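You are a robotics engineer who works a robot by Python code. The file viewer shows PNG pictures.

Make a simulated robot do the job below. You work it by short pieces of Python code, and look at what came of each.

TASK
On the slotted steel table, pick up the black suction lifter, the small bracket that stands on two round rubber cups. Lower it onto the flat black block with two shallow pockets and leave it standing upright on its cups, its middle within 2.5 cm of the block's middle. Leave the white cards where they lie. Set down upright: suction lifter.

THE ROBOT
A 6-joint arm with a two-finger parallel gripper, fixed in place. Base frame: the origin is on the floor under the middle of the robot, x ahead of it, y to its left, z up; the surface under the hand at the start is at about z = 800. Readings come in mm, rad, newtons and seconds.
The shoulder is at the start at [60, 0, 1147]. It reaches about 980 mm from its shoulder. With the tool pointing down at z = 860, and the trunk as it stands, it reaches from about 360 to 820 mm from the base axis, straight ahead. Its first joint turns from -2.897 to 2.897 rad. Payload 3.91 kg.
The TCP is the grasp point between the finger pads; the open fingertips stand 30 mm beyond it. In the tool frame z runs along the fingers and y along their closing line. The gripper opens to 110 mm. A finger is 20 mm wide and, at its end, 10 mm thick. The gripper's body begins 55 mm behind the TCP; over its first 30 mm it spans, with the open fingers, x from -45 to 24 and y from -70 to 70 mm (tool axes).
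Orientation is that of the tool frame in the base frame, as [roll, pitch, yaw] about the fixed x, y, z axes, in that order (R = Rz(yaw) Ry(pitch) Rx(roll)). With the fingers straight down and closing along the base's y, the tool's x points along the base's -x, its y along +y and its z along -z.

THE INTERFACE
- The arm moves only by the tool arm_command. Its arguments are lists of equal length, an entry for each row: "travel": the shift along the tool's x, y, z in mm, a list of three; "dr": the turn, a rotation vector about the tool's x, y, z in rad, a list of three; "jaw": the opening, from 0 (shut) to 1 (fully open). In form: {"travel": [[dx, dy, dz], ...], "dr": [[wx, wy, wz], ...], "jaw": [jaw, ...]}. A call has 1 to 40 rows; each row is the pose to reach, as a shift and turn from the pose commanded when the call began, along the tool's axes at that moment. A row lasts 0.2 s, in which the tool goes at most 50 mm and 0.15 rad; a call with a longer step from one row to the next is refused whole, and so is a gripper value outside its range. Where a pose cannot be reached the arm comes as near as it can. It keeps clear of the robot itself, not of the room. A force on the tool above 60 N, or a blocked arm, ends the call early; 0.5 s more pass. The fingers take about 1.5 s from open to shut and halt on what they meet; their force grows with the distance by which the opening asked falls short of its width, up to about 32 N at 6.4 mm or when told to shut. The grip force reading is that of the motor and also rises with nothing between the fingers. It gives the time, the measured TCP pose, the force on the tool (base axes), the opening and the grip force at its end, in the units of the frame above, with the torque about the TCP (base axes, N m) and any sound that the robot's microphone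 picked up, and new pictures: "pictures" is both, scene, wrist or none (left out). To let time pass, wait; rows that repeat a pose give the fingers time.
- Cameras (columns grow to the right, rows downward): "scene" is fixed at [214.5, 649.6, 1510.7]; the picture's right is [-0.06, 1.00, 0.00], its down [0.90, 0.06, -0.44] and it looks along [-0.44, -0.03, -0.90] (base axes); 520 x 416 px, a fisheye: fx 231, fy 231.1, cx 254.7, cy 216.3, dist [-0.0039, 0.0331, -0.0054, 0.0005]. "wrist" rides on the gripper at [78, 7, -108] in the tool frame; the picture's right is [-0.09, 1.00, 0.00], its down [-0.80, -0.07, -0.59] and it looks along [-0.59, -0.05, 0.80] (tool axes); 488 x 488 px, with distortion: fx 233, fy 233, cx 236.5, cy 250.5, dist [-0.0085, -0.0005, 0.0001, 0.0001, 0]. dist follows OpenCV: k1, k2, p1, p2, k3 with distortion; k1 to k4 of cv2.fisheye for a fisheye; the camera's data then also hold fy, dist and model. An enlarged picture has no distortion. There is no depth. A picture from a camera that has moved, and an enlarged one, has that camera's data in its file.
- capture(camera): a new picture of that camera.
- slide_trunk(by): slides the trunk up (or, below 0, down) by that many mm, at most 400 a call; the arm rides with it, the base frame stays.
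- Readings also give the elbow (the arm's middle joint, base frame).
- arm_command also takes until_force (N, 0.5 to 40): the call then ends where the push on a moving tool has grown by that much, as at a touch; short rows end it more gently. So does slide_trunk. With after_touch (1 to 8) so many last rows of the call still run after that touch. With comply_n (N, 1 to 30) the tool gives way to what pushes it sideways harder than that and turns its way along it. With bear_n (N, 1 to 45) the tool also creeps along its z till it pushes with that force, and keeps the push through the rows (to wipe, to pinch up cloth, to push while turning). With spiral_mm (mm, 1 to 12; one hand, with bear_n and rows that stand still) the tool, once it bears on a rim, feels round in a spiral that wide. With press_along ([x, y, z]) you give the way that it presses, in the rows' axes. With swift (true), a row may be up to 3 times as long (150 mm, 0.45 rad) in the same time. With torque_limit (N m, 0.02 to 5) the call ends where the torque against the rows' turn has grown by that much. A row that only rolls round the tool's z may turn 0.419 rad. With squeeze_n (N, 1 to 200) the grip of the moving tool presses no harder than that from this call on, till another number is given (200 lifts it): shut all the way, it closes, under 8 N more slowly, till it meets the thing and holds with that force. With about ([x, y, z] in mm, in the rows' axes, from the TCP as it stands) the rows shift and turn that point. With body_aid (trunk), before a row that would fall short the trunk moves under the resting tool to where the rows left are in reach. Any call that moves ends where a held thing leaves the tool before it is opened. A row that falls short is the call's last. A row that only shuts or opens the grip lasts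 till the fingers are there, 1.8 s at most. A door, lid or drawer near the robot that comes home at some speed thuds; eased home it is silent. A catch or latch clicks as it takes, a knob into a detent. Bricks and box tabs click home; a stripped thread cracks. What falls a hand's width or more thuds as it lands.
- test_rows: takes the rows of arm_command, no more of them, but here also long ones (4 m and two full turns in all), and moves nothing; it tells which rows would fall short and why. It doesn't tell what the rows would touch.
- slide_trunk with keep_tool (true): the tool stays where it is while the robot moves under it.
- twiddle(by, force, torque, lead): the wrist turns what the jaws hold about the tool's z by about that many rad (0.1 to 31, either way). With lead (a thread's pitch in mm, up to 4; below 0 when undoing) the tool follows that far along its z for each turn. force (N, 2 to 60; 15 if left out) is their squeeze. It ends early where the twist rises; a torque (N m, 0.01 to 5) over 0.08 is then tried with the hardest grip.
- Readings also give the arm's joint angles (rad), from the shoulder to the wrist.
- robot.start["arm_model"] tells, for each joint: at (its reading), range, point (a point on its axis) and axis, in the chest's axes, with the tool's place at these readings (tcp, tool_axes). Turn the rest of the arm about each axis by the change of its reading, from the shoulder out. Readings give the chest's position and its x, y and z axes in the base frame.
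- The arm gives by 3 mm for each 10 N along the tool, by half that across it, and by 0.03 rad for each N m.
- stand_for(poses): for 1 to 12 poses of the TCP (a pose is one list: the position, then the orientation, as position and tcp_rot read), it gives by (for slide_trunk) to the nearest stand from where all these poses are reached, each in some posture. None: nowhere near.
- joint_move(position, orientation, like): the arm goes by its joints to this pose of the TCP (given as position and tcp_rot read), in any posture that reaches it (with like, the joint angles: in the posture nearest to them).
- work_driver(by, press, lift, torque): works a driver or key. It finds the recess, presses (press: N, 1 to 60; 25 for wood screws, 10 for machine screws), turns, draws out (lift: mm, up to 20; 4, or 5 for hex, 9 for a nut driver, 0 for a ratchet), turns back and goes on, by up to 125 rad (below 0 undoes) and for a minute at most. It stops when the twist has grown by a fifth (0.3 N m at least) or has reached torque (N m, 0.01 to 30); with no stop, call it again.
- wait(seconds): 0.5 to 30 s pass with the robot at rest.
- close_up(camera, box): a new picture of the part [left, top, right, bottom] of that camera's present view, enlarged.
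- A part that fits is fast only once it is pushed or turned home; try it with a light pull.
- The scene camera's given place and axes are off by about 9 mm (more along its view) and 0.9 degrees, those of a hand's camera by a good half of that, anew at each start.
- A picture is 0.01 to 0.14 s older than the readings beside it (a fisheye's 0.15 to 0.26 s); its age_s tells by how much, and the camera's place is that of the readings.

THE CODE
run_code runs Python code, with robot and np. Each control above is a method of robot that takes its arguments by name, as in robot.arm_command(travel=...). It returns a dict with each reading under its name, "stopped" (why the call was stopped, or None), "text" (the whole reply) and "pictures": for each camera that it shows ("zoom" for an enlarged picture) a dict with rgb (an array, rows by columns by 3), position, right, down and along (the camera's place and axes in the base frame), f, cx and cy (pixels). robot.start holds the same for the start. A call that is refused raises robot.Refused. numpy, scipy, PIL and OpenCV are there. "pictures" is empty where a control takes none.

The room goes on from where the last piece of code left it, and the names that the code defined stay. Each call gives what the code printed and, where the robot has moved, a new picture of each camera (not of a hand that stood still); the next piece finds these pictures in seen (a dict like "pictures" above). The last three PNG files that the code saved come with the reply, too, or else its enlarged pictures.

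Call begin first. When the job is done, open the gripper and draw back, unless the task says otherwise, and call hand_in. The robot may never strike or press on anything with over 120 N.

Request:
begin()

```text
The code runs in /workdir/runs/start0.
t: 0.0
position: [-286.9, 511.1, 1063.4]
tcp_rot: [3.141, 0.0, -3.141]
wrist_force: [0.1, 0.5, 0.9]
torque: [0.02, -0.01, -0.02]
width: 109.9
grip_force: 0.0
joint angles: [-2.168, 0.686, 0.0, 1.438, 0.0, 1.019, 2.168]
elbow: [-100.1, 235.0, 1431.9]
trunk travel left (down, up): [-572.0, 38.0]
chest position: [0.8, 0.5, 1146.6]
chest axes: [[1.0, -0.0001, 0.0002], [0.0001, 1.0, -0.0001], [-0.0002, 0.0001, 1.0]]
at 0 s; pictures: scene, wrist
```

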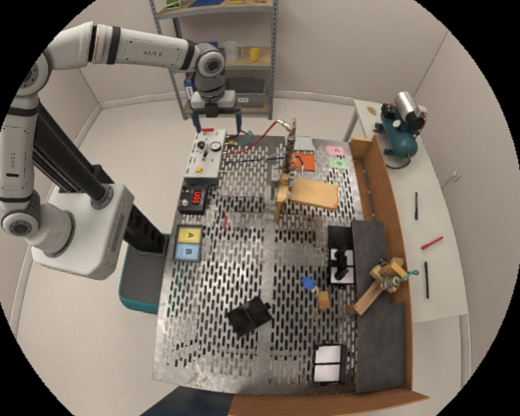

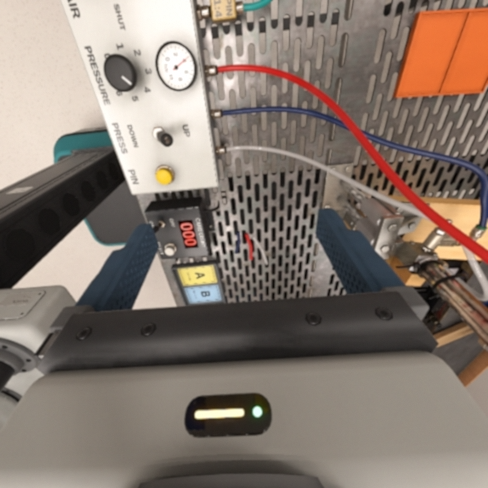

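```python
from PIL import Image
print({k:v for k,v in robot.start.items() if k not in('pictures','text')})
for c,p in robot.start['pictures'].items():
    print(c,{k:v for k,v in p.items() if k!='rgb'})
a=robot.close_up(camera='scene',box=[140,110,440,410]); 
b=robot.close_up(camera='scene',box=[300,215,390,305]);
c=robot.close_up(camera='scene',box=[205,270,295,360]);
for r in (a,b,c):
    p=r['pictures']['zoom']; print({k:v for k,v in p.items() if k!='rgb'},p['rgb'].shape)
```

```text
{'stopped': None, 't': 0.0, 'position': [-286.9, 511.1, 1063.4], 'tcp_rot': [3.141, 0.0, -3.141], 'wrist_force': [0.1, 0.5, 0.9], 'torque': [0.02, -0.01, -0.02], 'width': 109.9, 'grip_force': 0.0, 'joint angles': [-2.168, 0.686, 0.0, 1.438, 0.0, 1.019, 2.168], 'elbow': [-100.1, 235.0, 1431.9], 'trunk travel left (down, up)': [-572.0, 38.0], 'chest position': [0.8, 0.5, 1146.6], 'chest axes': [[1.0, -0.0001, 0.0002], [0.0001, 1.0, -0.0001], [-0.0002, 0.0001, 1.0]], 'arm_model': {'at': [-2.16718, 0.68504, 0.0, 1.43815, 0.0, 1.0184, 2.16718], 'range': [[-2.86234, 2.86234], [-1.46608, 2.05949], [0.0, 0.0], [0.03491, 2.56563], [-2.86234, 2.86234], [-2.00713, 2.00713], [-3.00197, 3.00197]], 'point': [[60.2, -0.1, -159.9], [60.2, -0.1, 0.1], [17.6, 62.7, 93.1], [-98.3, 233.5, 286.0], [-166.0, 333.3, 256.1], [-286.4, 510.5, 124.1], [-286.4, 510.5, 54.1]], 'axis': [[-0.0002, 0.0001, -1.0], [-0.8274, -0.5616, 0.0001], [0.0, 0.0, 0.0], [-0.8274, -0.5616, 0.0001], [-0.4782, 0.7043, -0.5246], [-0.8274, -0.5616, 0.0001], [-0.0001, 0.0, -1.0]], 'slides': [False, False, False, False, False, False, False], 'tcp': [-286.4, 510.5, -80.9], 'tool_axes': [[-1.0, 0.0, 0.0001], [0.0, 1.0, 0.0], [-0.0001, 0.0, -1.0]]}}
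scene {'position': array([ 214.5,  649.6, 1510.7]), 'right': array([-0.0628,  0.998 ,  0.    ]), 'down': array([ 0.8976,  0.0565, -0.4372]), 'along': array([-0.4363, -0.0275, -0.8994]), 'f': 231.0, 'cx': 254.7, 'cy': 216.3, 'fy': 231.1, 'dist': array([-0.0039,  0.0331, -0.0054,  0.0005]), 'model': 'fisheye', 'age_s': 0.237}
wrist {'position': array([-364.4,  516.5, 1175. ]), 'right': array([ 0.0872,  0.9962, -0.002 ]), 'down': array([ 0.8006, -0.069 ,  0.5952]), 'along': array([ 0.5928, -0.0535, -0.8035]), 'f': 233.0, 'cx': 236.5, 'cy': 250.5, 'fy': 233.0, 'dist': array([-0.0085, -0.0005,  0.0001,  0.0001,  0.    ]), 'model': 'radial', 'age_s': 0.031}
{'position': array([ 214.5,  649.6, 1510.7]), 'right': array([-0.0628,  0.998 ,  0.    ]), 'down': array([ 0.8976,  0.0565, -0.4372]), 'along': array([-0.4363, -0.0275, -0.8994]), 'f': 242.7, 'cx': 174.7, 'cy': 157.1, 'age_s': 0.237} (520, 520, 3)
{'position': array([ 214.5,  649.6, 1510.7]), 'right': array([-0.0628,  0.998 ,  0.    ]), 'down': array([ 0.8976,  0.0565, -0.4372]), 'along': array([-0.4363, -0.0275, -0.8994]), 'f': 1038.1, 'cx': -206.5, 'cy': 25.1, 'age_s': 0.237} (520, 520, 3)
{'position': array([ 214.5,  649.6, 1510.7]), 'right': array([-0.0628,  0.998 ,  0.    ]), 'down': array([ 0.8976,  0.0565, -0.4372]), 'along': array([-0.4363, -0.0275, -0.8994]), 'f': 1061.0, 'cx': 285.7, 'cy': -251.2, 'age_s': 0.237} (520, 520, 3)
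at 0 s; pictures: 002_zoom.png, 003_zoom.png, 004_zoom.png
```

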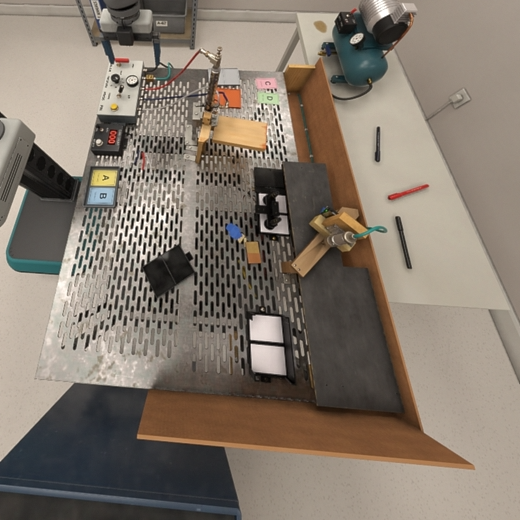

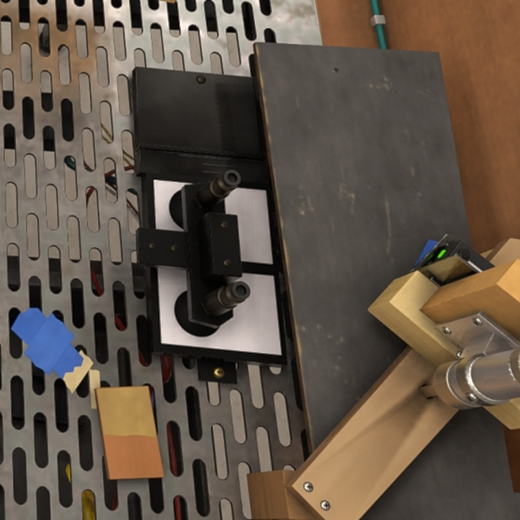

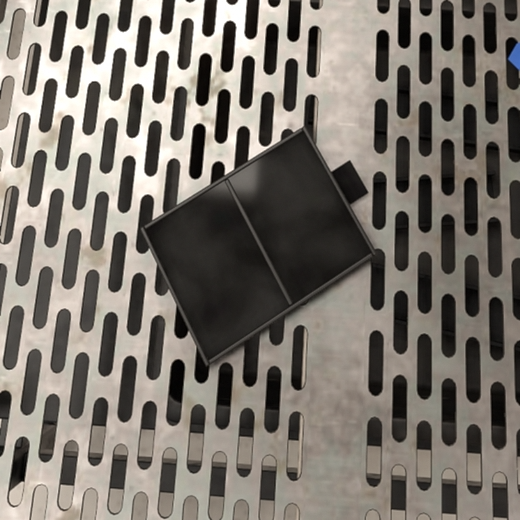

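```python
import cv2
from scipy.spatial.transform import Rotation as Rot
def ray(p,u,v):
    m=p.get('model')
    K=np.array([[p['f'],0,p['cx']],[0,p.get('fy',p['f']),p['cy']],[0,0,1.]])
    pt=np.array([[[u,v]]],float)
    if m=='fisheye': x,y=cv2.fisheye.undistortPoints(pt,K,np.array(p['dist']))[0,0]
    elif m=='radial': x,y=cv2.undistortPoints(pt,K,np.array(p['dist']))[0,0]
    else: x,y=(u-p['cx'])/p['f'],(v-p['cy'])/p['f']
    d=x*np.array(p['right'])+y*np.array(p['down'])+np.array(p['along'])
    return np.array(p['position'],float),d/np.linalg.norm(d)
def onz(p,u,v,z):
    o,d=ray(p,u,v); return o+d*(z-o[2])/d[2]
def tri(obs):
    A=np.zeros((3,3));B=np.zeros(3);rs=[]
    for p,u,v in obs:
        o,d=ray(p,u,v);M=np.eye(3)-np.outer(d,d);A+=M;B+=M@o;rs.append((o,M))
    X=np.linalg.solve(A,B);return X,[round(float(np.linalg.norm(M@(X-o))),1) for o,M in rs]
def proj(p,X):
    d=np.array(X,float)-p['position'];c=np.array([d@p['right'],d@p['down'],d@p['along']])
    return np.array([p['cx']+p['f']*c[0]/c[2],p['cy']+p['f']*c[1]/c[2]])
np.set_printoptions(precision=1,suppress=True)
za,zb,zc=[r['pictures']['zoom'] for r in (a,b,c)]
for uv in [(142,230),(307,127),(376,255),(209,365)]: print('block',onz(zc,*uv,812))
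for uv in [(192,207),(198,311)]: print('cup',onz(zb,*uv,820))
for uv in [(153,180),(268,190),(281,354),(160,343)]: print('cards',onz(zb,*uv,815))
for z in (860,880,900): print(z,onz(zb,232,180,z),onz(zb,240,291,z))
print('plate',onz(zb,254,43,830),onz(zb,300,400,830))
robot.close_up(camera='scene',box=[320,240,365,285]);
robot.close_up(camera='scene',box=[330,230,440,340]);
robot.close_up(camera='scene',box=[230,105,360,235]);
```

```text
block [201.3 562.4 812. ]
block [136.6 658.  812. ]
block [206.  702.8 812. ]
block [268.7 609.1 812. ]
cup [ -0.  908.3 820. ]
cup [ 69.9 904.9 820. ]
cards [-19.3 885.1 815. ]
cards [-17.  963.9 815. ]
cards [ 92.9 957.3 815. ]
cards [ 90.9 880.  815. ]
860 [ -7.4 921.1 860. ] [ 64.3 917.4 860. ]
880 [ -0.5 912.8 880. ] [ 69.  909.2 880. ]
900 [  6.3 904.4 900. ] [ 73.6 900.9 900. ]
plate [-122.3  962.   830. ] [122.6 958.5 830. ]
at 0 s; pictures: 005_zoom.png, 006_zoom.png, 007_zoom.png
```

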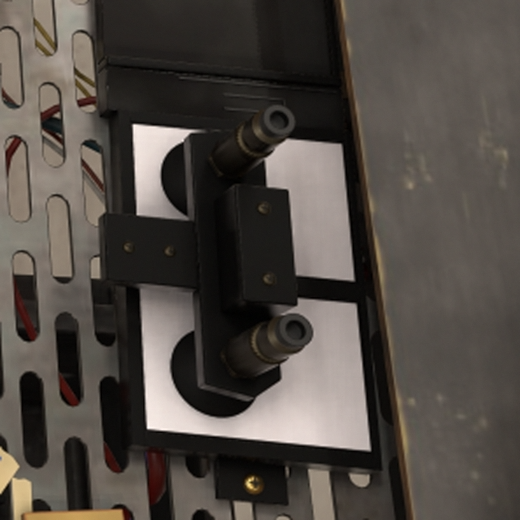

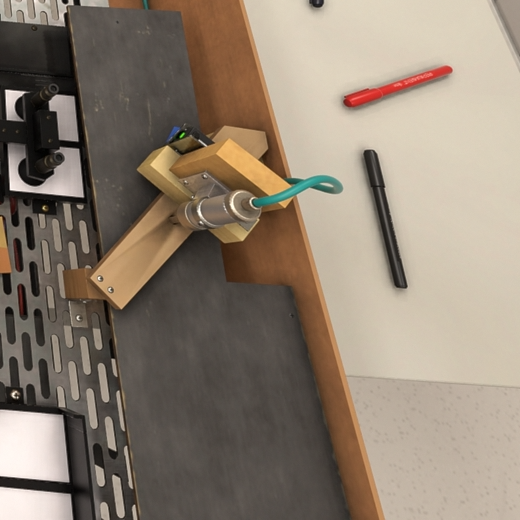

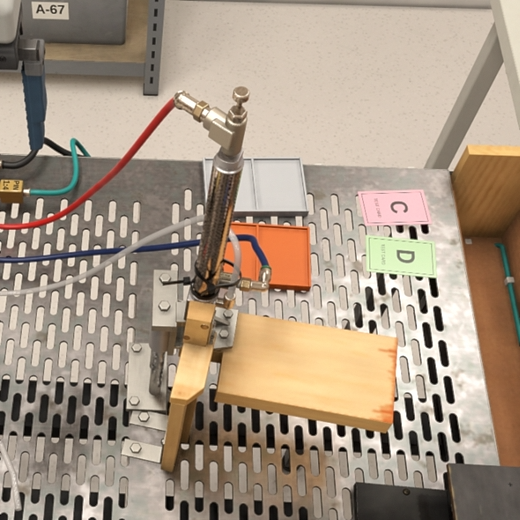

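```python
S0=robot.start['pictures']['scene'];W0=robot.start['pictures']['wrist']
print('cyl base',tri([(S0,286,177),(W0,420,258)]))
print('hose start',tri([(S0,225,151),(W0,216,69)]))
print('yellow',tri([(S0,199,170),(W0,164,176)]))
for z in (1000,1050,1100,1150): print(z,onz(S0,293,119,z))
def Rm(rpy): return Rot.from_euler('xyz',rpy).as_matrix()
def rpy(R): return Rot.from_matrix(R).as_euler('xyz').tolist()
def toolR(az,tilt,flip=False):
    # fingers lean outward along azimuth az (deg) by tilt (deg); camera (tool x) on the outer/upper side unless flip
    az,t=np.radians([az,tilt]);h=np.array([np.cos(az),np.sin(az),0]);up=np.array([0,0,1.])
    z=h*np.sin(t)-up*np.cos(t);x=h*np.cos(t)+up*np.sin(t)
    if flip:x=-x
    return np.column_stack([x,np.cross(z,x),z])
for t in (0,20,30,35,40,45,50,60,70):
    print(t,robot.stand_for(poses=[[35,905,865]+rpy(toolR(90,t))])['text'])
```

```text
cyl base (array([-181.2,  714.2,  965.5]), [1.9, 1.9])
hose start (array([-375.6,  496.3,  850.5]), [2.2, 2.2])
yellow (array([-269.2,  415.5,  867.3]), [4.6, 4.6])
1000 [-406.4  740.3 1000. ]
1050 [-345.6  731.4 1050. ]
1100 [-284.9  722.5 1100. ]
1150 [-224.1  713.7 1150. ]
0 by: None
20 by: None
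30 by: None
35 by: None
40 by: None
45 by: None
50 by: None
60 by: -100.0
70 by: -200.0
at 0 s; pictures: scene, wrist
```

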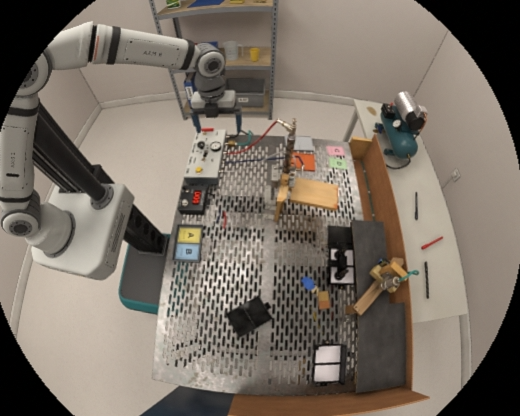

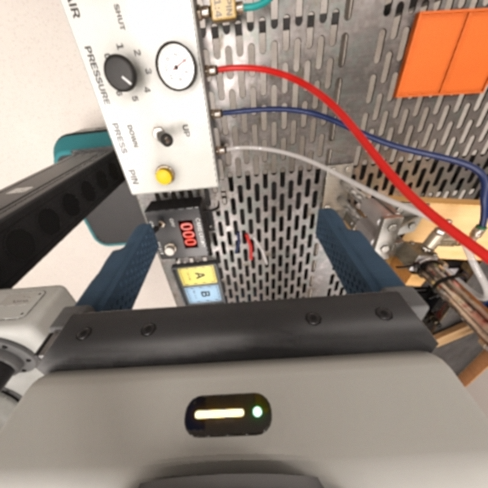

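```python
sc=np.array([(225,151),(235,149.5),(245,146),(254,142),(262,136),(270,128),(277,121)],float)
ss=np.array([sc[i]+(sc[i+1]-sc[i])*t for i in range(len(sc)-1) for t in np.linspace(0,1,20)])
for uv in [(290,78),(350,125),(385,170),(430,215),(486,254)]:
    best=min((tri([(S0,*s),(W0,*uv)]) for s in ss),key=lambda r:r[1][0]);print(uv,best)
last=robot.start
def cur(): return np.array(last['position']),Rm(last['tcp_rot'])
cmdP,cmdR=cur()
def rows_to(wps,jaw,step=30,astep=0.1,P0=None,R0=None):
    P0=cmdP if P0 is None else P0;R0=cmdR if R0 is None else R0
    tr=[];dr=[];Pa,Ra=P0,R0
    for Pb,Rb in wps:
        Pb=np.array(Pb,float);rv=Rot.from_matrix(Ra.T@Rb).as_rotvec()
        n=max(1,int(np.ceil(max(np.linalg.norm(Pb-Pa)/step,np.linalg.norm(rv)/astep))))
        for i in range(1,n+1):
            P=Pa+(Pb-Pa)*i/n;R=Ra@Rot.from_rotvec(rv*i/n).as_matrix()
            tr.append((R0.T@(P-P0)).tolist());dr.append(Rot.from_matrix(R0.T@R).as_rotvec().tolist())
        Pa,Ra=Pb,Rb
    return dict(travel=tr,dr=dr,jaw=[jaw]*len(tr))
def show(r):
    for k in ('stopped','t','position','tcp_rot','wrist_force','torque','width','grip_force','joint angles','elbow','chest position'):
        if k in r: print(k,r[k],end='; ')
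    print()
def go(wps,jaw,step=30,astep=0.1,**kw):
    global last,cmdP,cmdR
    rows=rows_to(wps,jaw,step,astep)
    r=robot.arm_command(**rows,**kw);last=r;cmdP,cmdR=cur();show(r);return r
def test(wps,jaw=1,step=30,astep=0.1):
    print(robot.test_rows(**rows_to(wps,jaw,step,astep))['text'])
wps=[([-270,460,1110],cmdR),([-80,480,1110],cmdR),([60,520,1110],toolR(135,0))]
test(wps)
```

```text
(290, 78) (array([-360.7,  568.4,  892.6]), [0.3, 0.3])
(350, 125) (array([-324.8,  608.7,  954.4]), [0.1, 0.1])
(385, 170) (array([-298.5,  624.4,  995.3]), [0.2, 0.2])
(430, 215) (array([-278.8,  641. , 1033.7]), [0.0, 0.0])
(486, 254) (array([-268.9,  656. , 1066.2]), [0.2, 0.2])
would fall short: row 1, 2, 3, 4, 5, 6, 7, 8, 9, 10, 11, 12, 13, 14, 15, 16, 17, 18 (row 1: the arm would meet the robot's body; short by 23.0 mm and 0.0 rad; another posture of the arm reaches the last pose; with body_aid the robot looks for a place from which the rows are in reach)
at 0 s; pictures: scene, wrist
```

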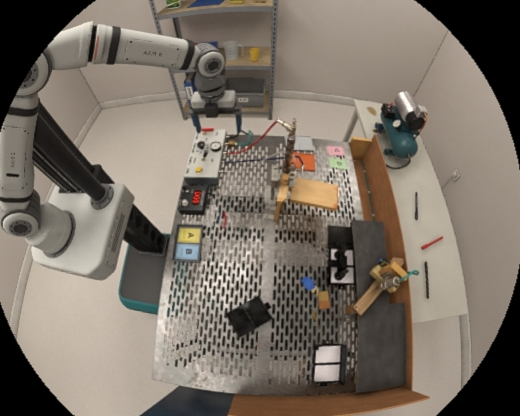

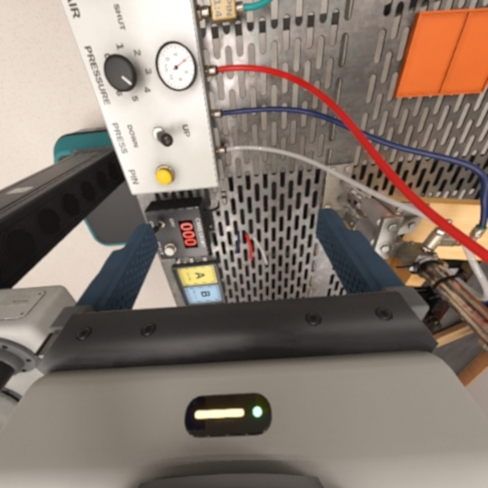

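```python
wps=[([-150,515,1063],cmdR),([-20,540,1063],cmdR),([60,570,1063],toolR(150,0))]
test(wps)
wps2=wps+[([60,600,1063],toolR(90,10))]
test(wps2)
```

```text
would fall short: row 1, 2, 3, 4, 5, 6, 7, 8, 9, 10, 11, 12, 13, 14, 15, 16 (row 1: the arm would meet the robot's body; short by 24.0 mm and 0.0 rad; another posture of the arm reaches the last pose; with body_aid the robot looks for a place from which the rows are in reach)
would fall short: row 1, 2, 3, 4, 5, 6, 7, 8, 9, 10, 11, 12, 13, 14, 15, 16, 17, 18, 19, 20, 21, 22, 23, 24, 25, 26, 27 (row 1: the arm would meet the robot's body; short by 24.0 mm and 0.0 rad; no clear posture reaches the last pose from here; it does with the tool turned by [0.0, 0.262, 0.052] rad about the base axes; with body_aid the robot looks for a place from which the rows are in reach)
at 0 s; pictures: scene, wrist
```

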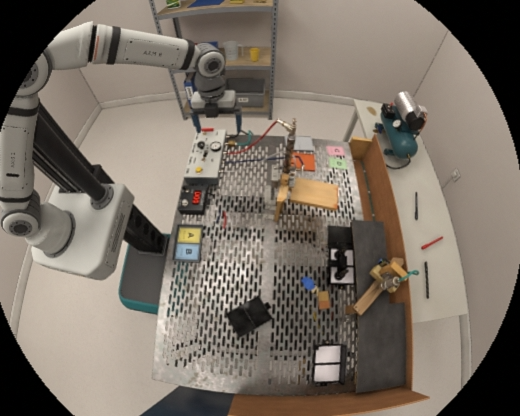

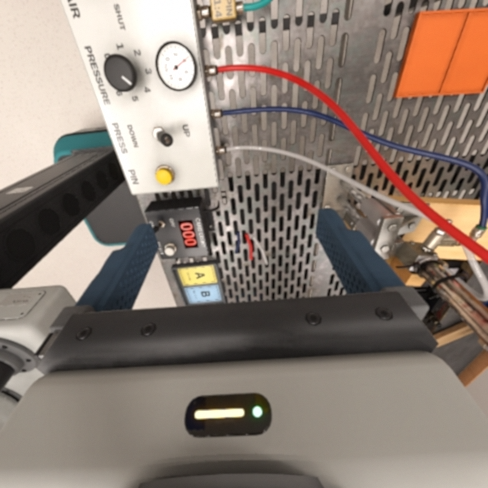

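```python
for d in [(0,0,0),(10,0,0),(-10,0,0),(0,10,0),(0,-10,0),(0,0,10),(0,0,-10),(30,30,0),(20,20,-20),(30,0,-30)]:
    print(d,end=' ');test([(cmdP+np.array(d),cmdR)])
robot.close_up(camera='scene',box=[0,10,280,290]);
```

```text
(0, 0, 0) every row is in reach
(10, 0, 0) would fall short: row 1 (row 1: the arm would meet the robot's body; short by 8.0 mm and 0.0 rad; no clear posture reaches the last pose from here; it does with the tool turned by [-0.262, 0.0, 0.0] rad about the base axes; with body_aid the robot looks for a place from which the rows are in reach)
(-10, 0, 0) every row is in reach
(0, 10, 0) every row is in reach
(0, -10, 0) would fall short: row 1 (row 1: the arm would meet the robot's body; short by 9.0 mm and 0.0 rad; no clear posture reaches the last pose from here; it does with the tool turned by [-0.262, 0.0, 0.0] rad about the base axes; with body_aid the robot looks for a place from which the rows are in reach)
(0, 0, 10) would fall short: row 1 (row 1: the arm would meet the robot's body; short by 8.0 mm and 0.0 rad; no clear posture reaches the last pose from here; it does with the tool turned by [-0.262, 0.0, 0.0] rad about the base axes; with body_aid the robot looks for a place from which the rows are in reach)
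(0, 0, -10) every row is in reach
(30, 30, 0) every row is in reach
(20, 20, -20) every row is in reach
(30, 0, -30) every row is in reach
at 0 s; pictures: scene, wrist, 033_zoom.png
```

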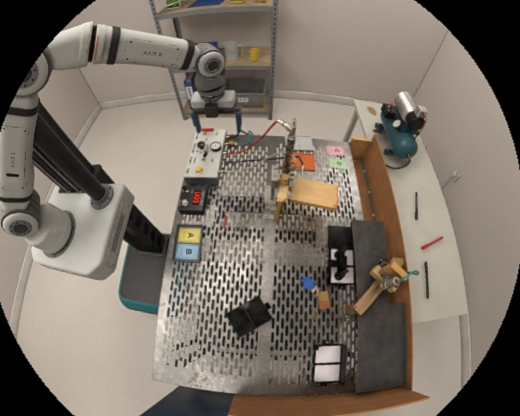

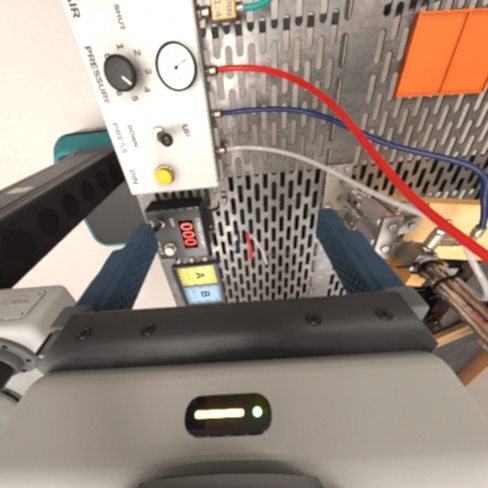

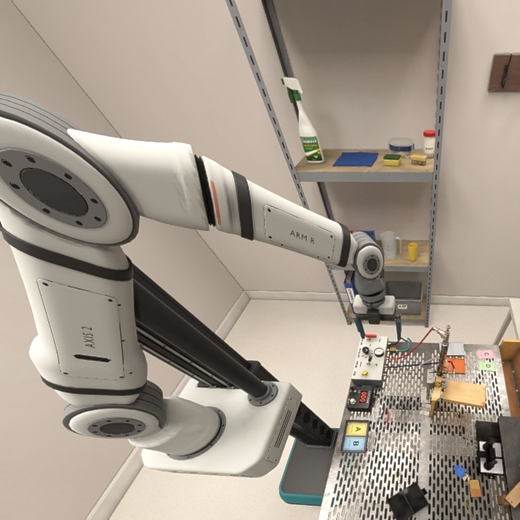

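```python
AM=robot.start['arm_model']
def fk(q,chest=None,pts=False):
    chest=np.array(last['chest position']) if chest is None else np.array(chest)
    R=np.eye(3);t=np.zeros(3);J=[]
    for i in range(7):
        ax=np.array(AM['axis'][i]);p=np.array(AM['point'][i])
        J.append(R@p+t+chest)
        if np.linalg.norm(ax)<.5: continue
        Ri=Rot.from_rotvec(ax/np.linalg.norm(ax)*(q[i]-AM['at'][i])).as_matrix()
        t=t+R@(p-Ri@p);R=R@Ri
    P=R@np.array(AM['tcp'])+t+chest+np.array([-1.3,0.1,-2.3]);Rt=R@np.array(AM['tool_axes']).T
    Rt=Rot.from_matrix(Rt).as_matrix()
    return (P,Rt,J) if pts else (P,Rt)
q0=np.array(AM['at'])
print(fk(q0))
def jw(qs,n=4):
    out=[];qa=np.array(last['joint angles'])
    for qb in qs:
        qb=np.array(qb)
        for i in range(1,n+1): out.append(fk(qa+(qb-qa)*i/n))
        qa=qb
    return out
qa=q0.copy();qa[1]=0.70;qa[5]=1.35
qb=qa.copy();qb[0]=-1.5;qb[6]=1.5
for w in jw([qa,qb]): print(w[0],np.round(w[1][:,2],2))
test(jw([qa,qb]))
for j2 in (0.6,0.5,0.3):
    qc=qb.copy();qc[1]=j2;print(j2,end=' ');test(jw([qa,qb,qc],3),step=45)
```

```text
(array([-286.9,  511.1, 1063.4]), array([[-1.,  0., -0.],
       [ 0.,  1.,  0.],
       [ 0.,  0., -1.]]))
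[-277.4  496.5 1061.5] [ 0.1 -0.1 -1. ]
[-267.7  482.4 1061.6] [ 0.1 -0.1 -1. ]
[-258.1  468.5 1063.2] [ 0.1 -0.2 -1. ]
[-248.8  455.  1066.3] [ 0.2 -0.3 -0.9]
[-169.1  499.9 1066.3] [ 0.1 -0.3 -0.9]
[ -83.   530.9 1066.3] [ 0.1 -0.3 -0.9]
[   7.1  547.3 1066.3] [ 0.  -0.3 -0.9]
[  98.6  548.4 1066.3] [-0.  -0.3 -0.9]
every row is in reach
0.6 every row is in reach
0.5 every row is in reach
0.3 every row is in reach
at 0 s; pictures: scene, wrist
```

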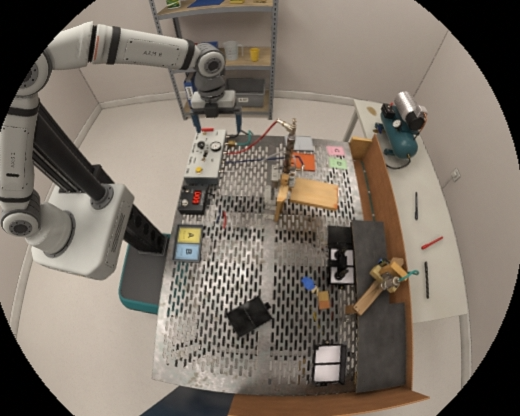

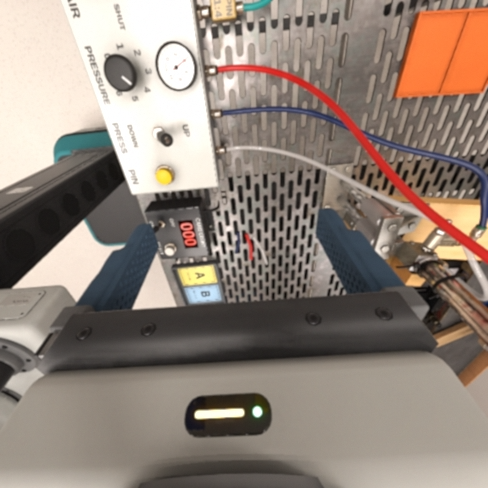

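```python
r=go(jw([qa,qb]),1,step=25,astep=0.08)
```

```text
stopped None; t 5.3; position [99.1, 546.0, 1067.6]; tcp_rot [-2.793, -0.024, 3.135]; wrist_force [-0.1, 0.3, -0.1]; torque [-0.01, -0.02, -0.02]; width 109.9; grip_force 0.1; joint angles [-1.499, 0.7, 0.0, 1.442, -0.002, 1.349, 1.501]; elbow [78.2, 286.8, 1428.0]; chest position [0.8, 0.6, 1146.6];
at 5 s; pictures: scene, wrist
```

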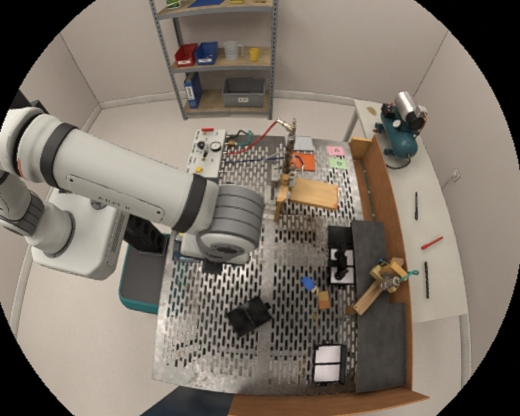

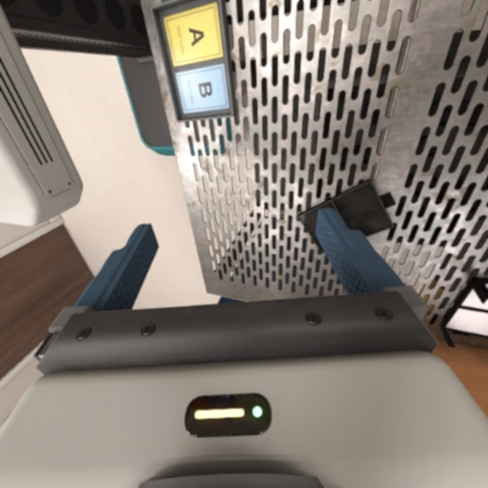

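```python
Wa=seen['wrist']
wps=[([230,620,960],toolR(0,0,True))]
test(wps)
r=go(wps,1,step=25,astep=0.08)
W1=robot.close_up(camera='wrist',box=[120,60,360,300])['pictures']['zoom']
```

```text
every row is in reach
stopped None; t 7.3; position [232.6, 622.4, 960.9]; tcp_rot [3.14, -0.005, -3.139]; wrist_force [0.3, -0.5, -1.0]; torque [0.0, 0.0, 0.04]; width 109.9; grip_force 0.1; joint angles [-1.3, 0.89, 0.0, 1.36, 0.007, 0.894, 1.295]; elbow [149.9, 322.1, 1370.2]; chest position [1.1, 0.4, 1146.6];
at 7 s; pictures: scene, wrist, 044_zoom.png
```

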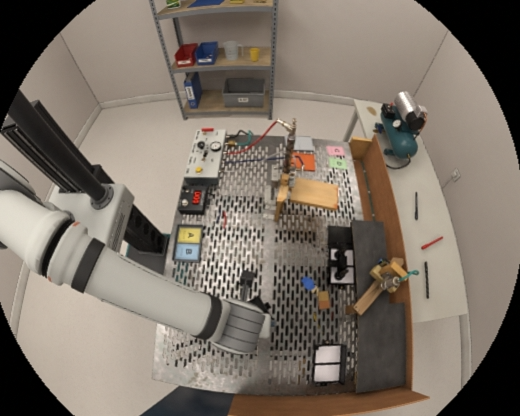

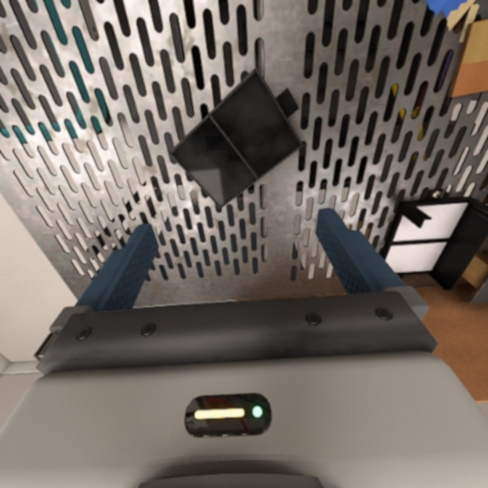

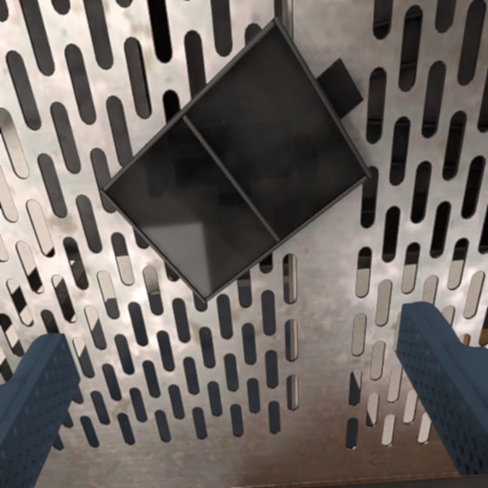

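```python
c1=[(102,189),(278,16),(371,178),(205,302)]
cs=[(142,230),(307,127),(376,255),(209,365)]
for u,v in zip(c1,cs): print(tri([(W1,*u),(zc,*v)]))
wps=[([170,600,940],toolR(90,0,True))]
test(wps)
r=go(wps,1,step=25,astep=0.1)
W2=robot.close_up(camera='wrist',box=[160,90,400,330])['pictures']['zoom']
```

```text
(array([201.5, 566.8, 855.4]), [1.1, 1.1])
(array([143. , 652.2, 829.7]), [7.1, 7.1])
(array([210.1, 696.2, 824.3]), [6.9, 6.9])
(array([265.9, 606.5, 840.5]), [4.3, 4.3])
every row is in reach
stopped None; t 11.0; position [168.4, 598.2, 938.6]; tcp_rot [-3.139, 0.0, -1.571]; wrist_force [0.6, 0.0, -0.7]; torque [0.0, 0.0, -0.03]; width 109.9; grip_force 0.0; joint angles [-1.393, 0.843, 0.0, 1.531, -0.005, 0.764, -0.171]; elbow [115.1, 318.7, 1383.0]; chest position [1.0, 0.6, 1146.6];
at 11 s; pictures: scene, wrist, 048_zoom.png
```

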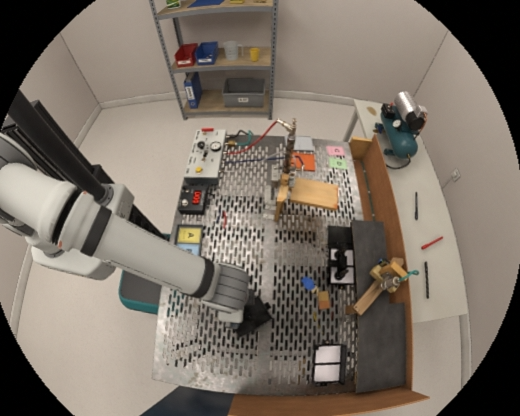

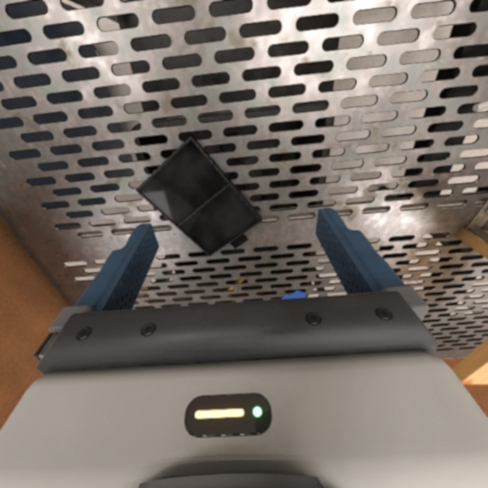

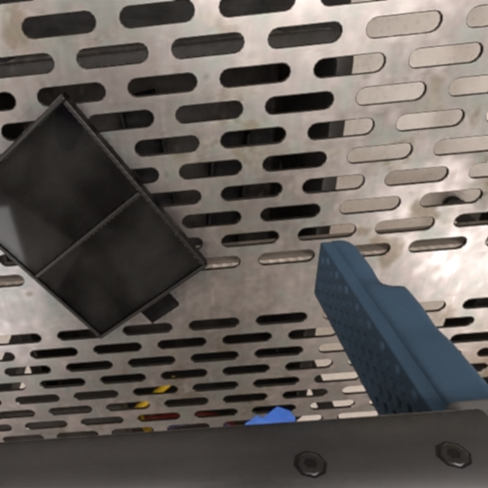

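```python
W2b=robot.close_up(camera='wrist',box=[125,125,275,275])['pictures']['zoom']
for u,v in zip(c1[:3],[(62,94),(206,264),(101,338)]): print(tri([(W1,*u),(W2,*v)]))
wps=[([50,720,960],toolR(90,40,True))]
test(wps)
```

```text
(array([207.4, 556.4, 822.5]), [0.3, 0.3])
(array([146.7, 647.2, 820.3]), [0.3, 0.3])
(array([212.3, 690.2, 824.7]), [1.5, 1.5])
would fall short: row 7 (row 7: the arm can't take that pose from this posture; short by 8.0 mm and 0.035 rad; another posture of the arm reaches the last pose; with body_aid the robot looks for a place from which the rows are in reach)
at 11 s; pictures: scene, wrist, 050_zoom.png
```

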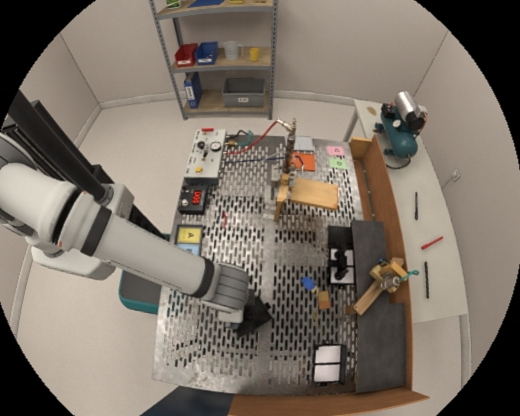

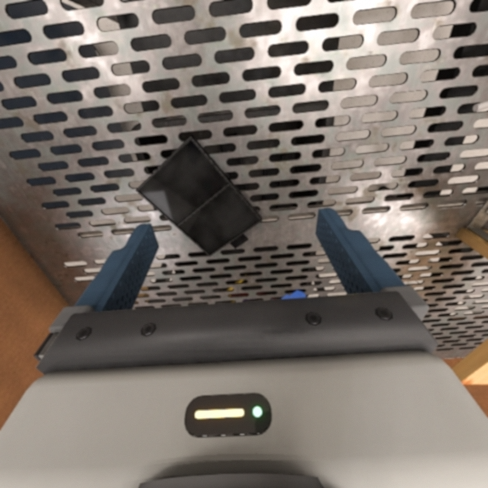

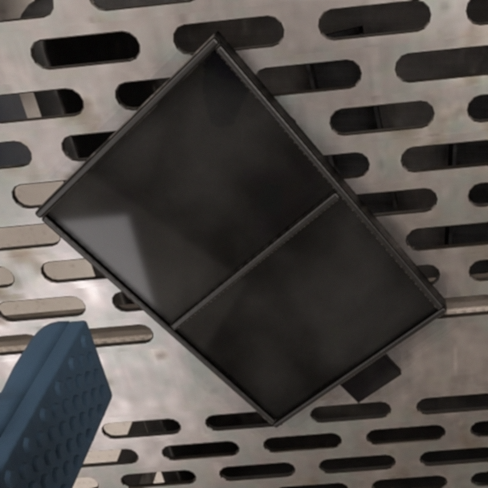

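```python
cb=[(217,33),(446,309),(276,426),(37,213)]
BC=np.array([tri([(W1,*u),(W2b,*v)])[0] for u,v in zip(c1,cb)]);print(BC,BC.mean(0))
for y in (870,905):
  for t in (30,35,40,45,50,55,60):
    print(y,t,robot.stand_for(poses=[[35,y,870]+rpy(toolR(90,t,True))])['by'])
from scipy.optimize import least_squares
def ik(P,R,chest,q=None):
    q=np.array(last['joint angles'] if q is None else q);idx=[0,1,3,4,5,6]
    def f(x):
        qq=np.zeros(7);qq[idx]=x;p,r=fk(qq,chest)
        return np.r_[p-P,200*Rot.from_matrix(r.T@R).as_rotvec()]
    s=least_squares(f,q[idx]);qq=np.zeros(7);qq[idx]=s.x;return np.round(qq,2).tolist(),round(float(np.linalg.norm(s.fun)),1)
for cz in (1000,950,900,850):
    print(cz,ik([35,905,870],toolR(90,50,True),[1,.5,cz]),ik([45,740,950],toolR(90,35,True),[1,.5,cz]))
```

```text
[[207.  556.1 821.7]
 [146.5 647.1 821.5]
 [212.4 690.3 824.3]
 [271.8 600.5 825.5]] [209.4 623.5 823.2]
870 30 None
870 35 None
870 40 None
870 45 -100.0
870 50 -100.0
870 55 -100.0
870 60 -100.0
905 30 None
905 35 None
905 40 None
905 45 None
905 50 None
905 55 None
905 60 -100.0
1000 ([-1.6, 1.22, 0.0, 0.71, -0.08, 0.33, 0.1], 0.0) ([-1.59, 0.7, 0.0, 1.42, -0.03, 0.41, 0.05], 0.0)
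950 ([-1.6, 1.17, 0.0, 0.69, -0.06, 0.41, 0.08], 0.0) ([-1.59, 0.65, 0.0, 1.37, -0.03, 0.51, 0.04], 0.0)
900 ([-1.6, 1.13, 0.0, 0.64, -0.05, 0.51, 0.07], 0.0) ([-1.59, 0.61, 0.0, 1.3, -0.02, 0.62, 0.04], 0.0)
850 ([-1.6, 1.12, 0.0, 0.52, -0.04, 0.63, 0.06], 0.0) ([-1.59, 0.59, 0.0, 1.2, -0.02, 0.74, 0.03], 0.0)
at 11 s; pictures: scene, wrist
```

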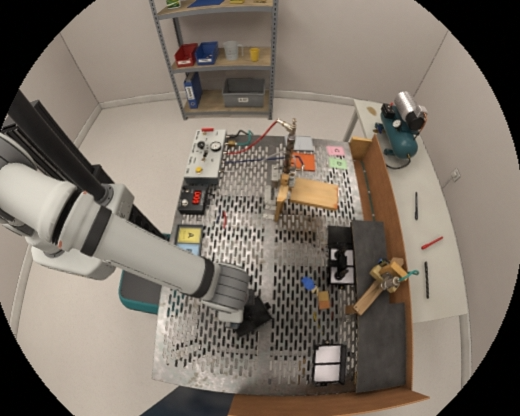

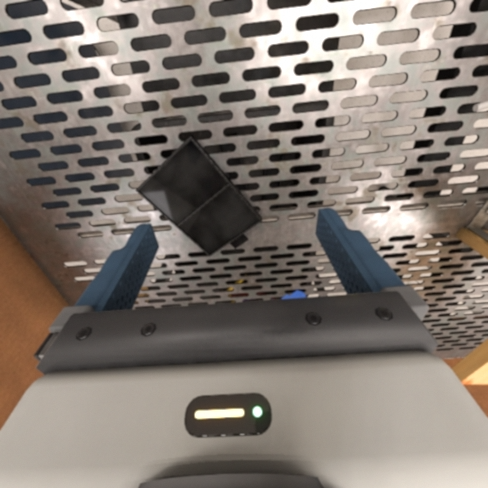

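```python
r=robot.slide_trunk(by=-170,keep_tool=True);last=r;cmdP,cmdR=cur();show(r)
wps=[([50,760,940],toolR(90,35,True))]
test(wps)
```

```text
stopped None; t 13.9; position [167.9, 598.4, 939.0]; tcp_rot [-3.139, 0.002, -1.573]; wrist_force [-0.6, -0.2, -0.2]; torque [0.0, 0.03, 0.0]; width 109.9; grip_force 0.0; joint angles [-1.395, 0.618, 0.0, 1.435, -0.005, 1.087, -0.171]; elbow [104.7, 260.6, 1283.9]; chest position [0.7, 0.9, 977.2]; 
every row is in reach
at 14 s; pictures: scene, wrist
```

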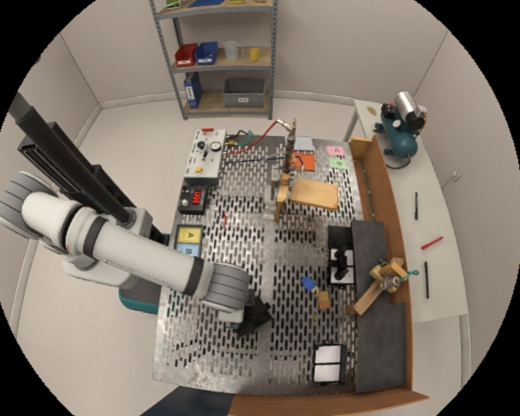

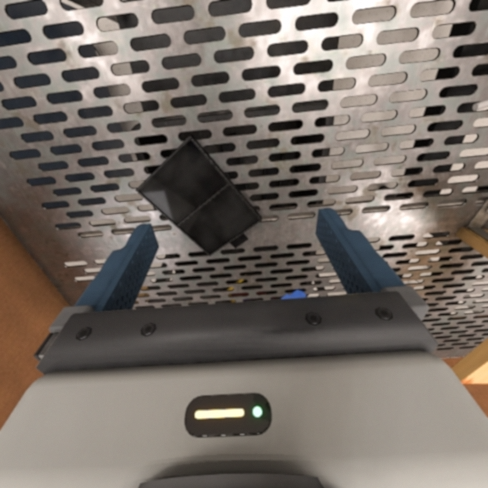

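```python
r=go(wps,1,step=25,astep=0.08)
W3=robot.close_up(camera='wrist',box=[160,110,340,290])['pictures']['zoom']
```

```text
stopped None; t 16.3; position [50.3, 759.7, 939.5]; tcp_rot [3.14, 0.607, -1.574]; wrist_force [-0.2, 0.3, 0.3]; torque [0.02, -0.02, 0.02]; width 109.9; grip_force 0.1; joint angles [-1.587, 0.744, 0.0, 1.311, -0.017, 0.478, 0.028]; elbow [55.7, 300.0, 1245.8]; chest position [0.6, 1.0, 977.3];
at 16 s; pictures: scene, wrist, 072_zoom.png
```

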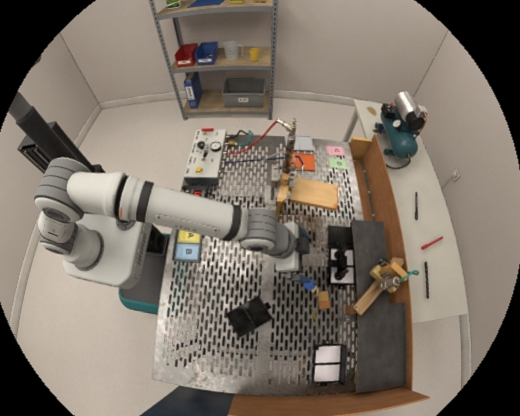

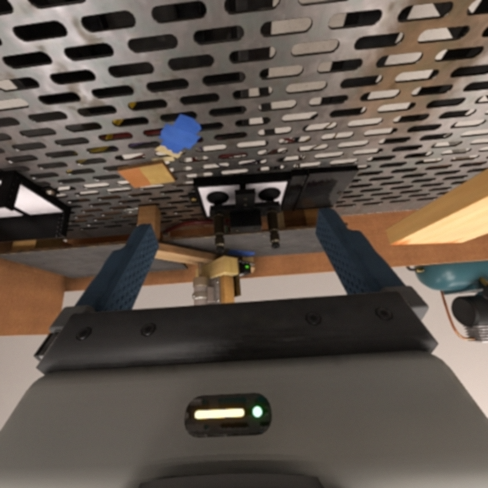

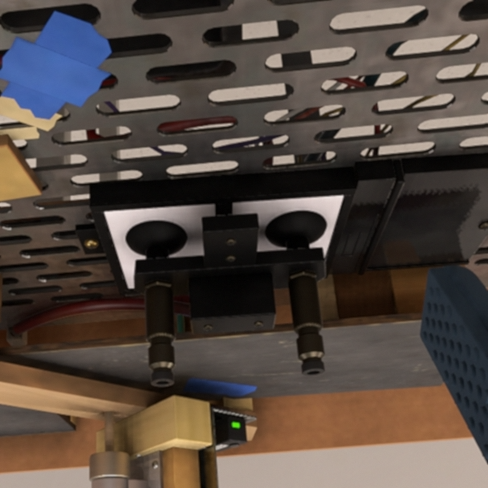

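```python
def sv(p,name,g=0.55,s=2):
    im=(255*(p['rgb']/255.)**g).astype(np.uint8)
    Image.fromarray(im).resize((im.shape[1]*s,im.shape[0]*s),Image.BICUBIC).save(name)
W3b=robot.close_up(camera='wrist',box=[190,160,300,270])['pictures']['zoom'];sv(W3b,'w3b.png')
wps=[([40,825,965],toolR(90,22,True))]
test(wps)
wps=[([40,810,965],toolR(90,22,True))]
test(wps)
```

```text
every row is in reach
every row is in reach
at 16 s; pictures: scene, wrist, w3b.png
```

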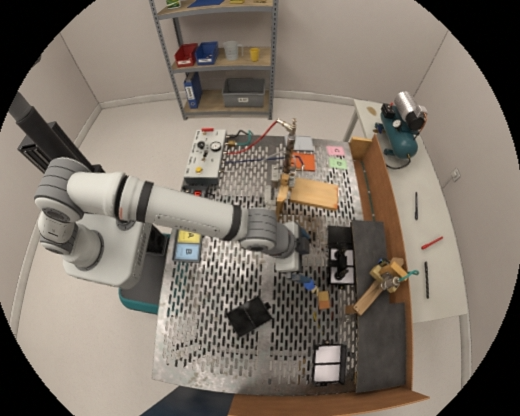

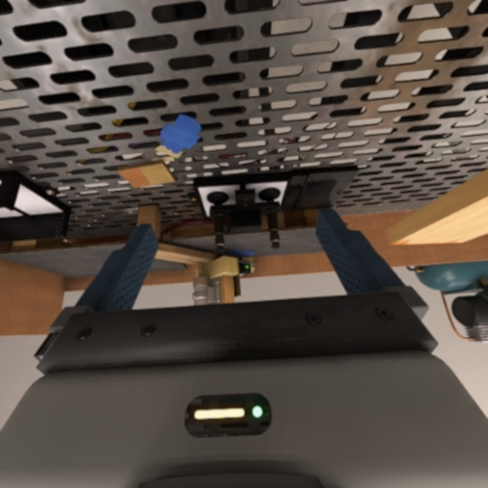

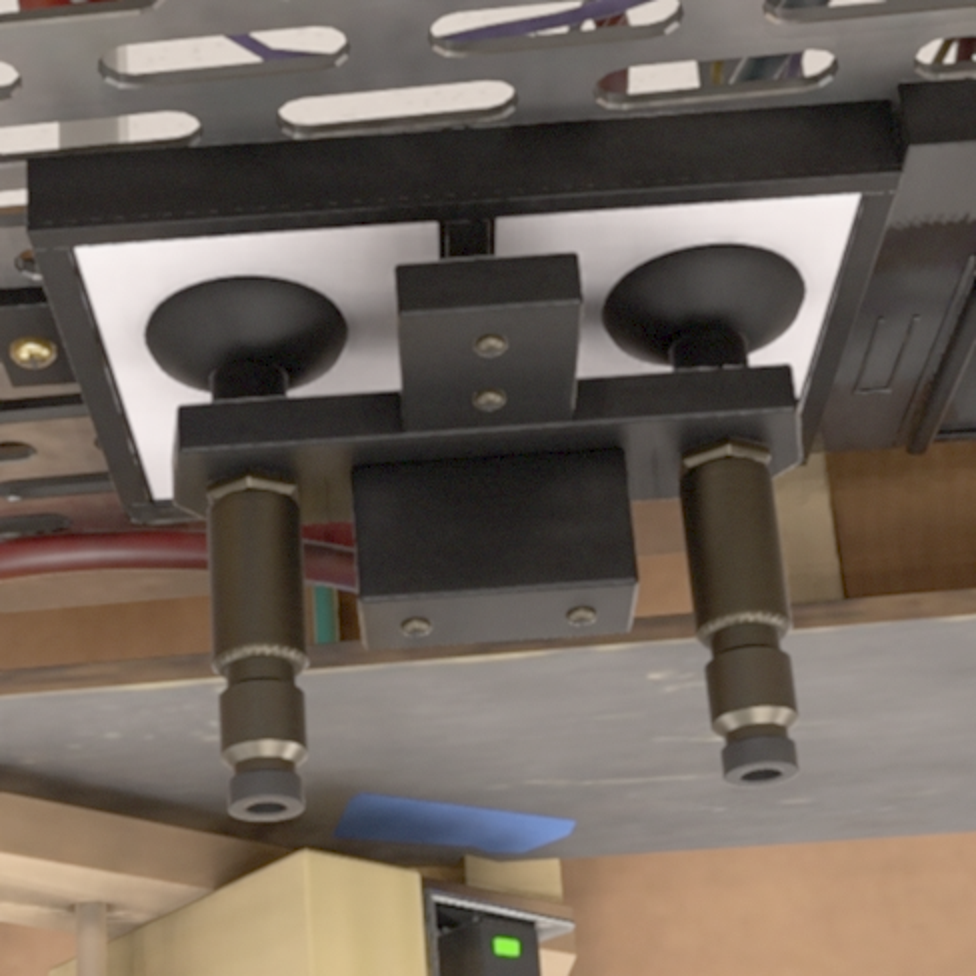

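```python
print('wood corner',tri([(seen['wrist'],390,243),(S0,336,209)]))
wps=[([55,820,965],toolR(90,22,True))]
r=go(wps,1,step=20,astep=0.08)
px=proj(seen['wrist'] if False else W3,[0,0,0])
cp=robot.capture(camera='wrist')['pictures']['wrist'];u,v=proj(cp,[40,895,860]);print(u,v)
W4=robot.close_up(camera='wrist',box=[int(u-65),int(v-65),int(u+65),int(v+65)])['pictures']['zoom'];sv(W4,'w4.png')
```

```text
wood corner (array([-114.2,  881.4,  906.6]), [5.0, 5.0])
stopped None; t 17.6; position [53.2, 820.5, 964.4]; tcp_rot [-3.14, 0.383, -1.57]; wrist_force [1.2, 1.0, 0.5]; torque [0.0, 0.01, 0.02]; width 109.9; grip_force 0.0; joint angles [-1.581, 1.098, 0.0, 0.496, -0.007, 1.164, 0.01]; elbow [57.5, 374.1, 1127.0]; chest position [0.7, 0.8, 977.4]; 
252.10915332246705 201.71381029797325
at 18 s; pictures: scene, wrist, w4.png
```

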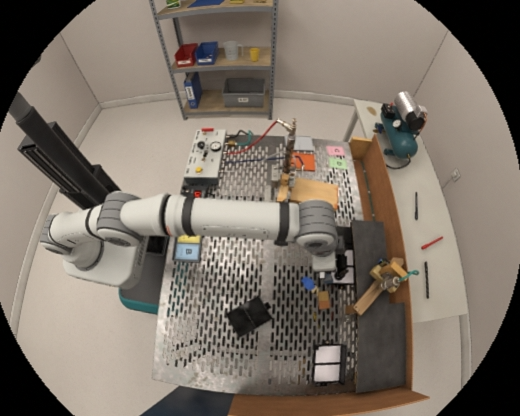

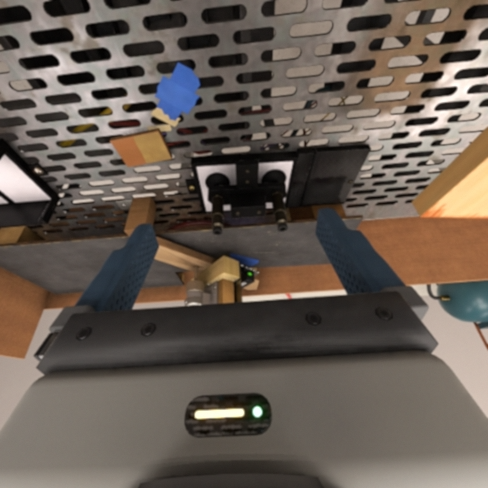

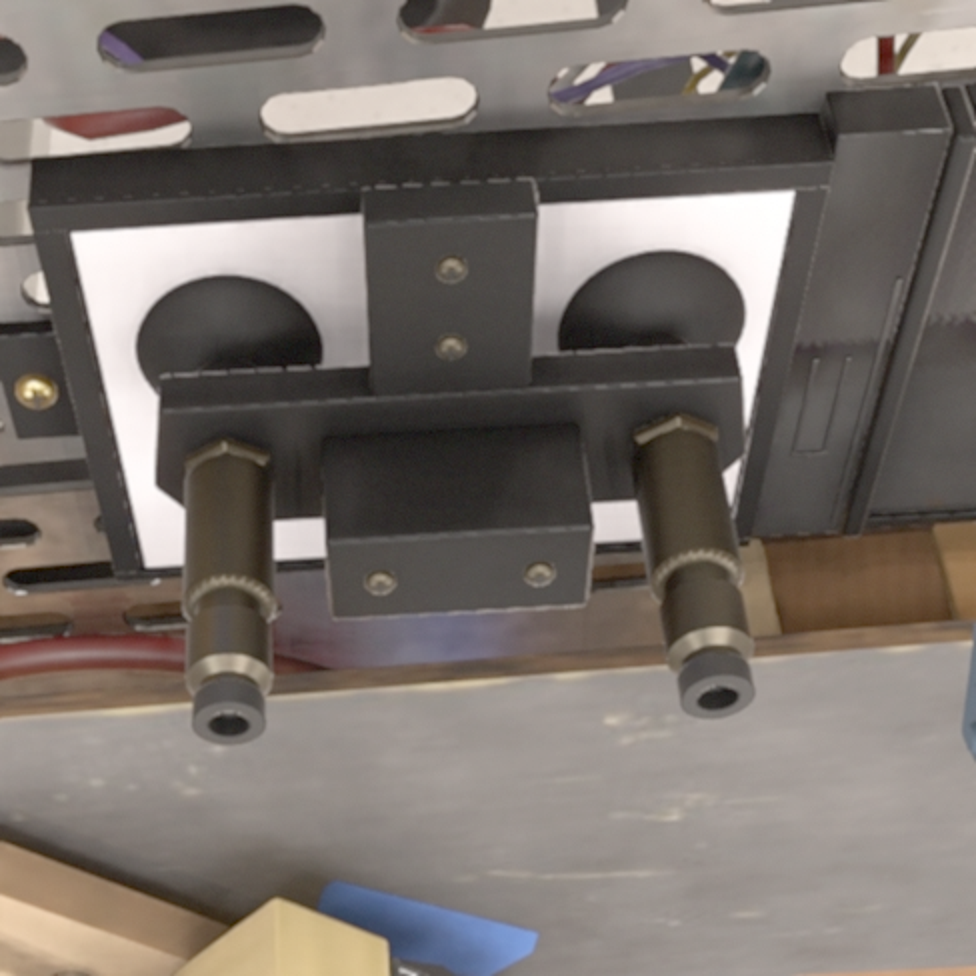

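```python
h=lambda u,v:((u-.5)/2,(v-.5)/2)
F={'tabscrew1':((490,345),(451,269)),'tabscrew2':((488,399),(451,347)),
'tab top +x':((398,311),(364,231)),'tab top -x':((581,298),(537,218)),
'tab bot +x':((396,266),(362,187)),'tab bot -x':((578,253),(535,179)),
'tab root +x':((403,431),(372,394)),'tab root -x':((573,418),(530,385)),
'bar top +x':((178,450),(161,409)),'bar top -x':((796,406),(740,376)),
'bar bot +x':((179,407),(162,375)),'bar bot -x':((790,366),(735,345)),
'blk front +x':((360,597),(328,540)),'blk front -x':((638,579),(591,524)),
'blk back +x':((365,648),(333,617)),'blk back -x':((632,630),(586,603)),
'blk base +x':((353,467),(323,438)),
'blk screw +x':((415,627),(379,582)),'blk screw -x':((581,616),(540,573)),
'post +x':((266,808),(229,722)),'post -x':((760,773),(717,697)),
'cup +x':((246,334),(229,345)),'cup -x':((704,303),(652,321)),
'card +x':((74,246),(71,233)),'card -x':((861,194),(795,191)),
'tray top +x':((28,231),(31,207)),'tray bot +x':((27,158),(32,160)),'brass':((32,352),(35,391))}
L={}
for k,(u,v) in F.items():
    L[k],e=tri([(W3b,*h(*u)),(W4,*h(*v))]);print(k,L[k],e)
```

```text
tabscrew1 [ 43.6 866.3 845.5] [0.1, 0.1]
tabscrew2 [ 44.3 879.9 845.4] [0.2, 0.2]
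tab top +x [ 54.9 861.3 842.5] [0.1, 0.1]
tab top -x [ 31.8 861.3 842.9] [0.1, 0.1]
tab bot +x [ 54.7 857.5 838.4] [0.0, 0.0]
tab bot -x [ 31.7 859.1 837.8] [0.2, 0.2]
tab root +x [ 56.3 888.5 844.4] [0.2, 0.2]
tab root -x [ 32.9 889.8 843.9] [0.0, 0.0]
bar top +x [ 87.5 887.5 845. ] [0.4, 0.4]
bar top -x [  2.1 891.2 844.1] [0.0, 0.0]
bar bot +x [ 87.2 886.8 838.7] [0.2, 0.2]
bar bot -x [  2.1 890.8 838. ] [0.1, 0.1]
blk front +x [ 63.8 895.4 865.8] [0.3, 0.3]
blk front -x [ 25.8 896.  866.2] [0.1, 0.1]
blk back +x [ 64.8 911.9 866.5] [0.3, 0.3]
blk back -x [ 26.1 913.2 866.3] [0.1, 0.1]
blk base +x [ 64.1 895.2 845.8] [0.1, 0.1]
blk screw +x [ 57.  903.5 867.4] [0.1, 0.1]
blk screw -x [ 33.4 904.2 867.4] [0.2, 0.2]
post +x [ 78.3 898.7 894.5] [0.3, 0.3]
post -x [ 11.2 902.4 893.5] [0.2, 0.2]
cup +x [ 79.1 897.8 821.1] [0.1, 0.1]
cup -x [ 11.9 900.2 821. ] [0.0, 0.0]
card +x [ 99.7 876.3 818.2] [0.1, 0.1]
card -x [ -8.5 879.8 818.7] [0.1, 0.1]
tray top +x [104.4 870.3 819.4] [0.3, 0.3]
tray bot +x [105.3 871.6 806.7] [0.1, 0.1]
brass [114.7 912.3 811.9] [0.1, 0.1]
at 18 s; pictures: none, as the robot has not moved
```

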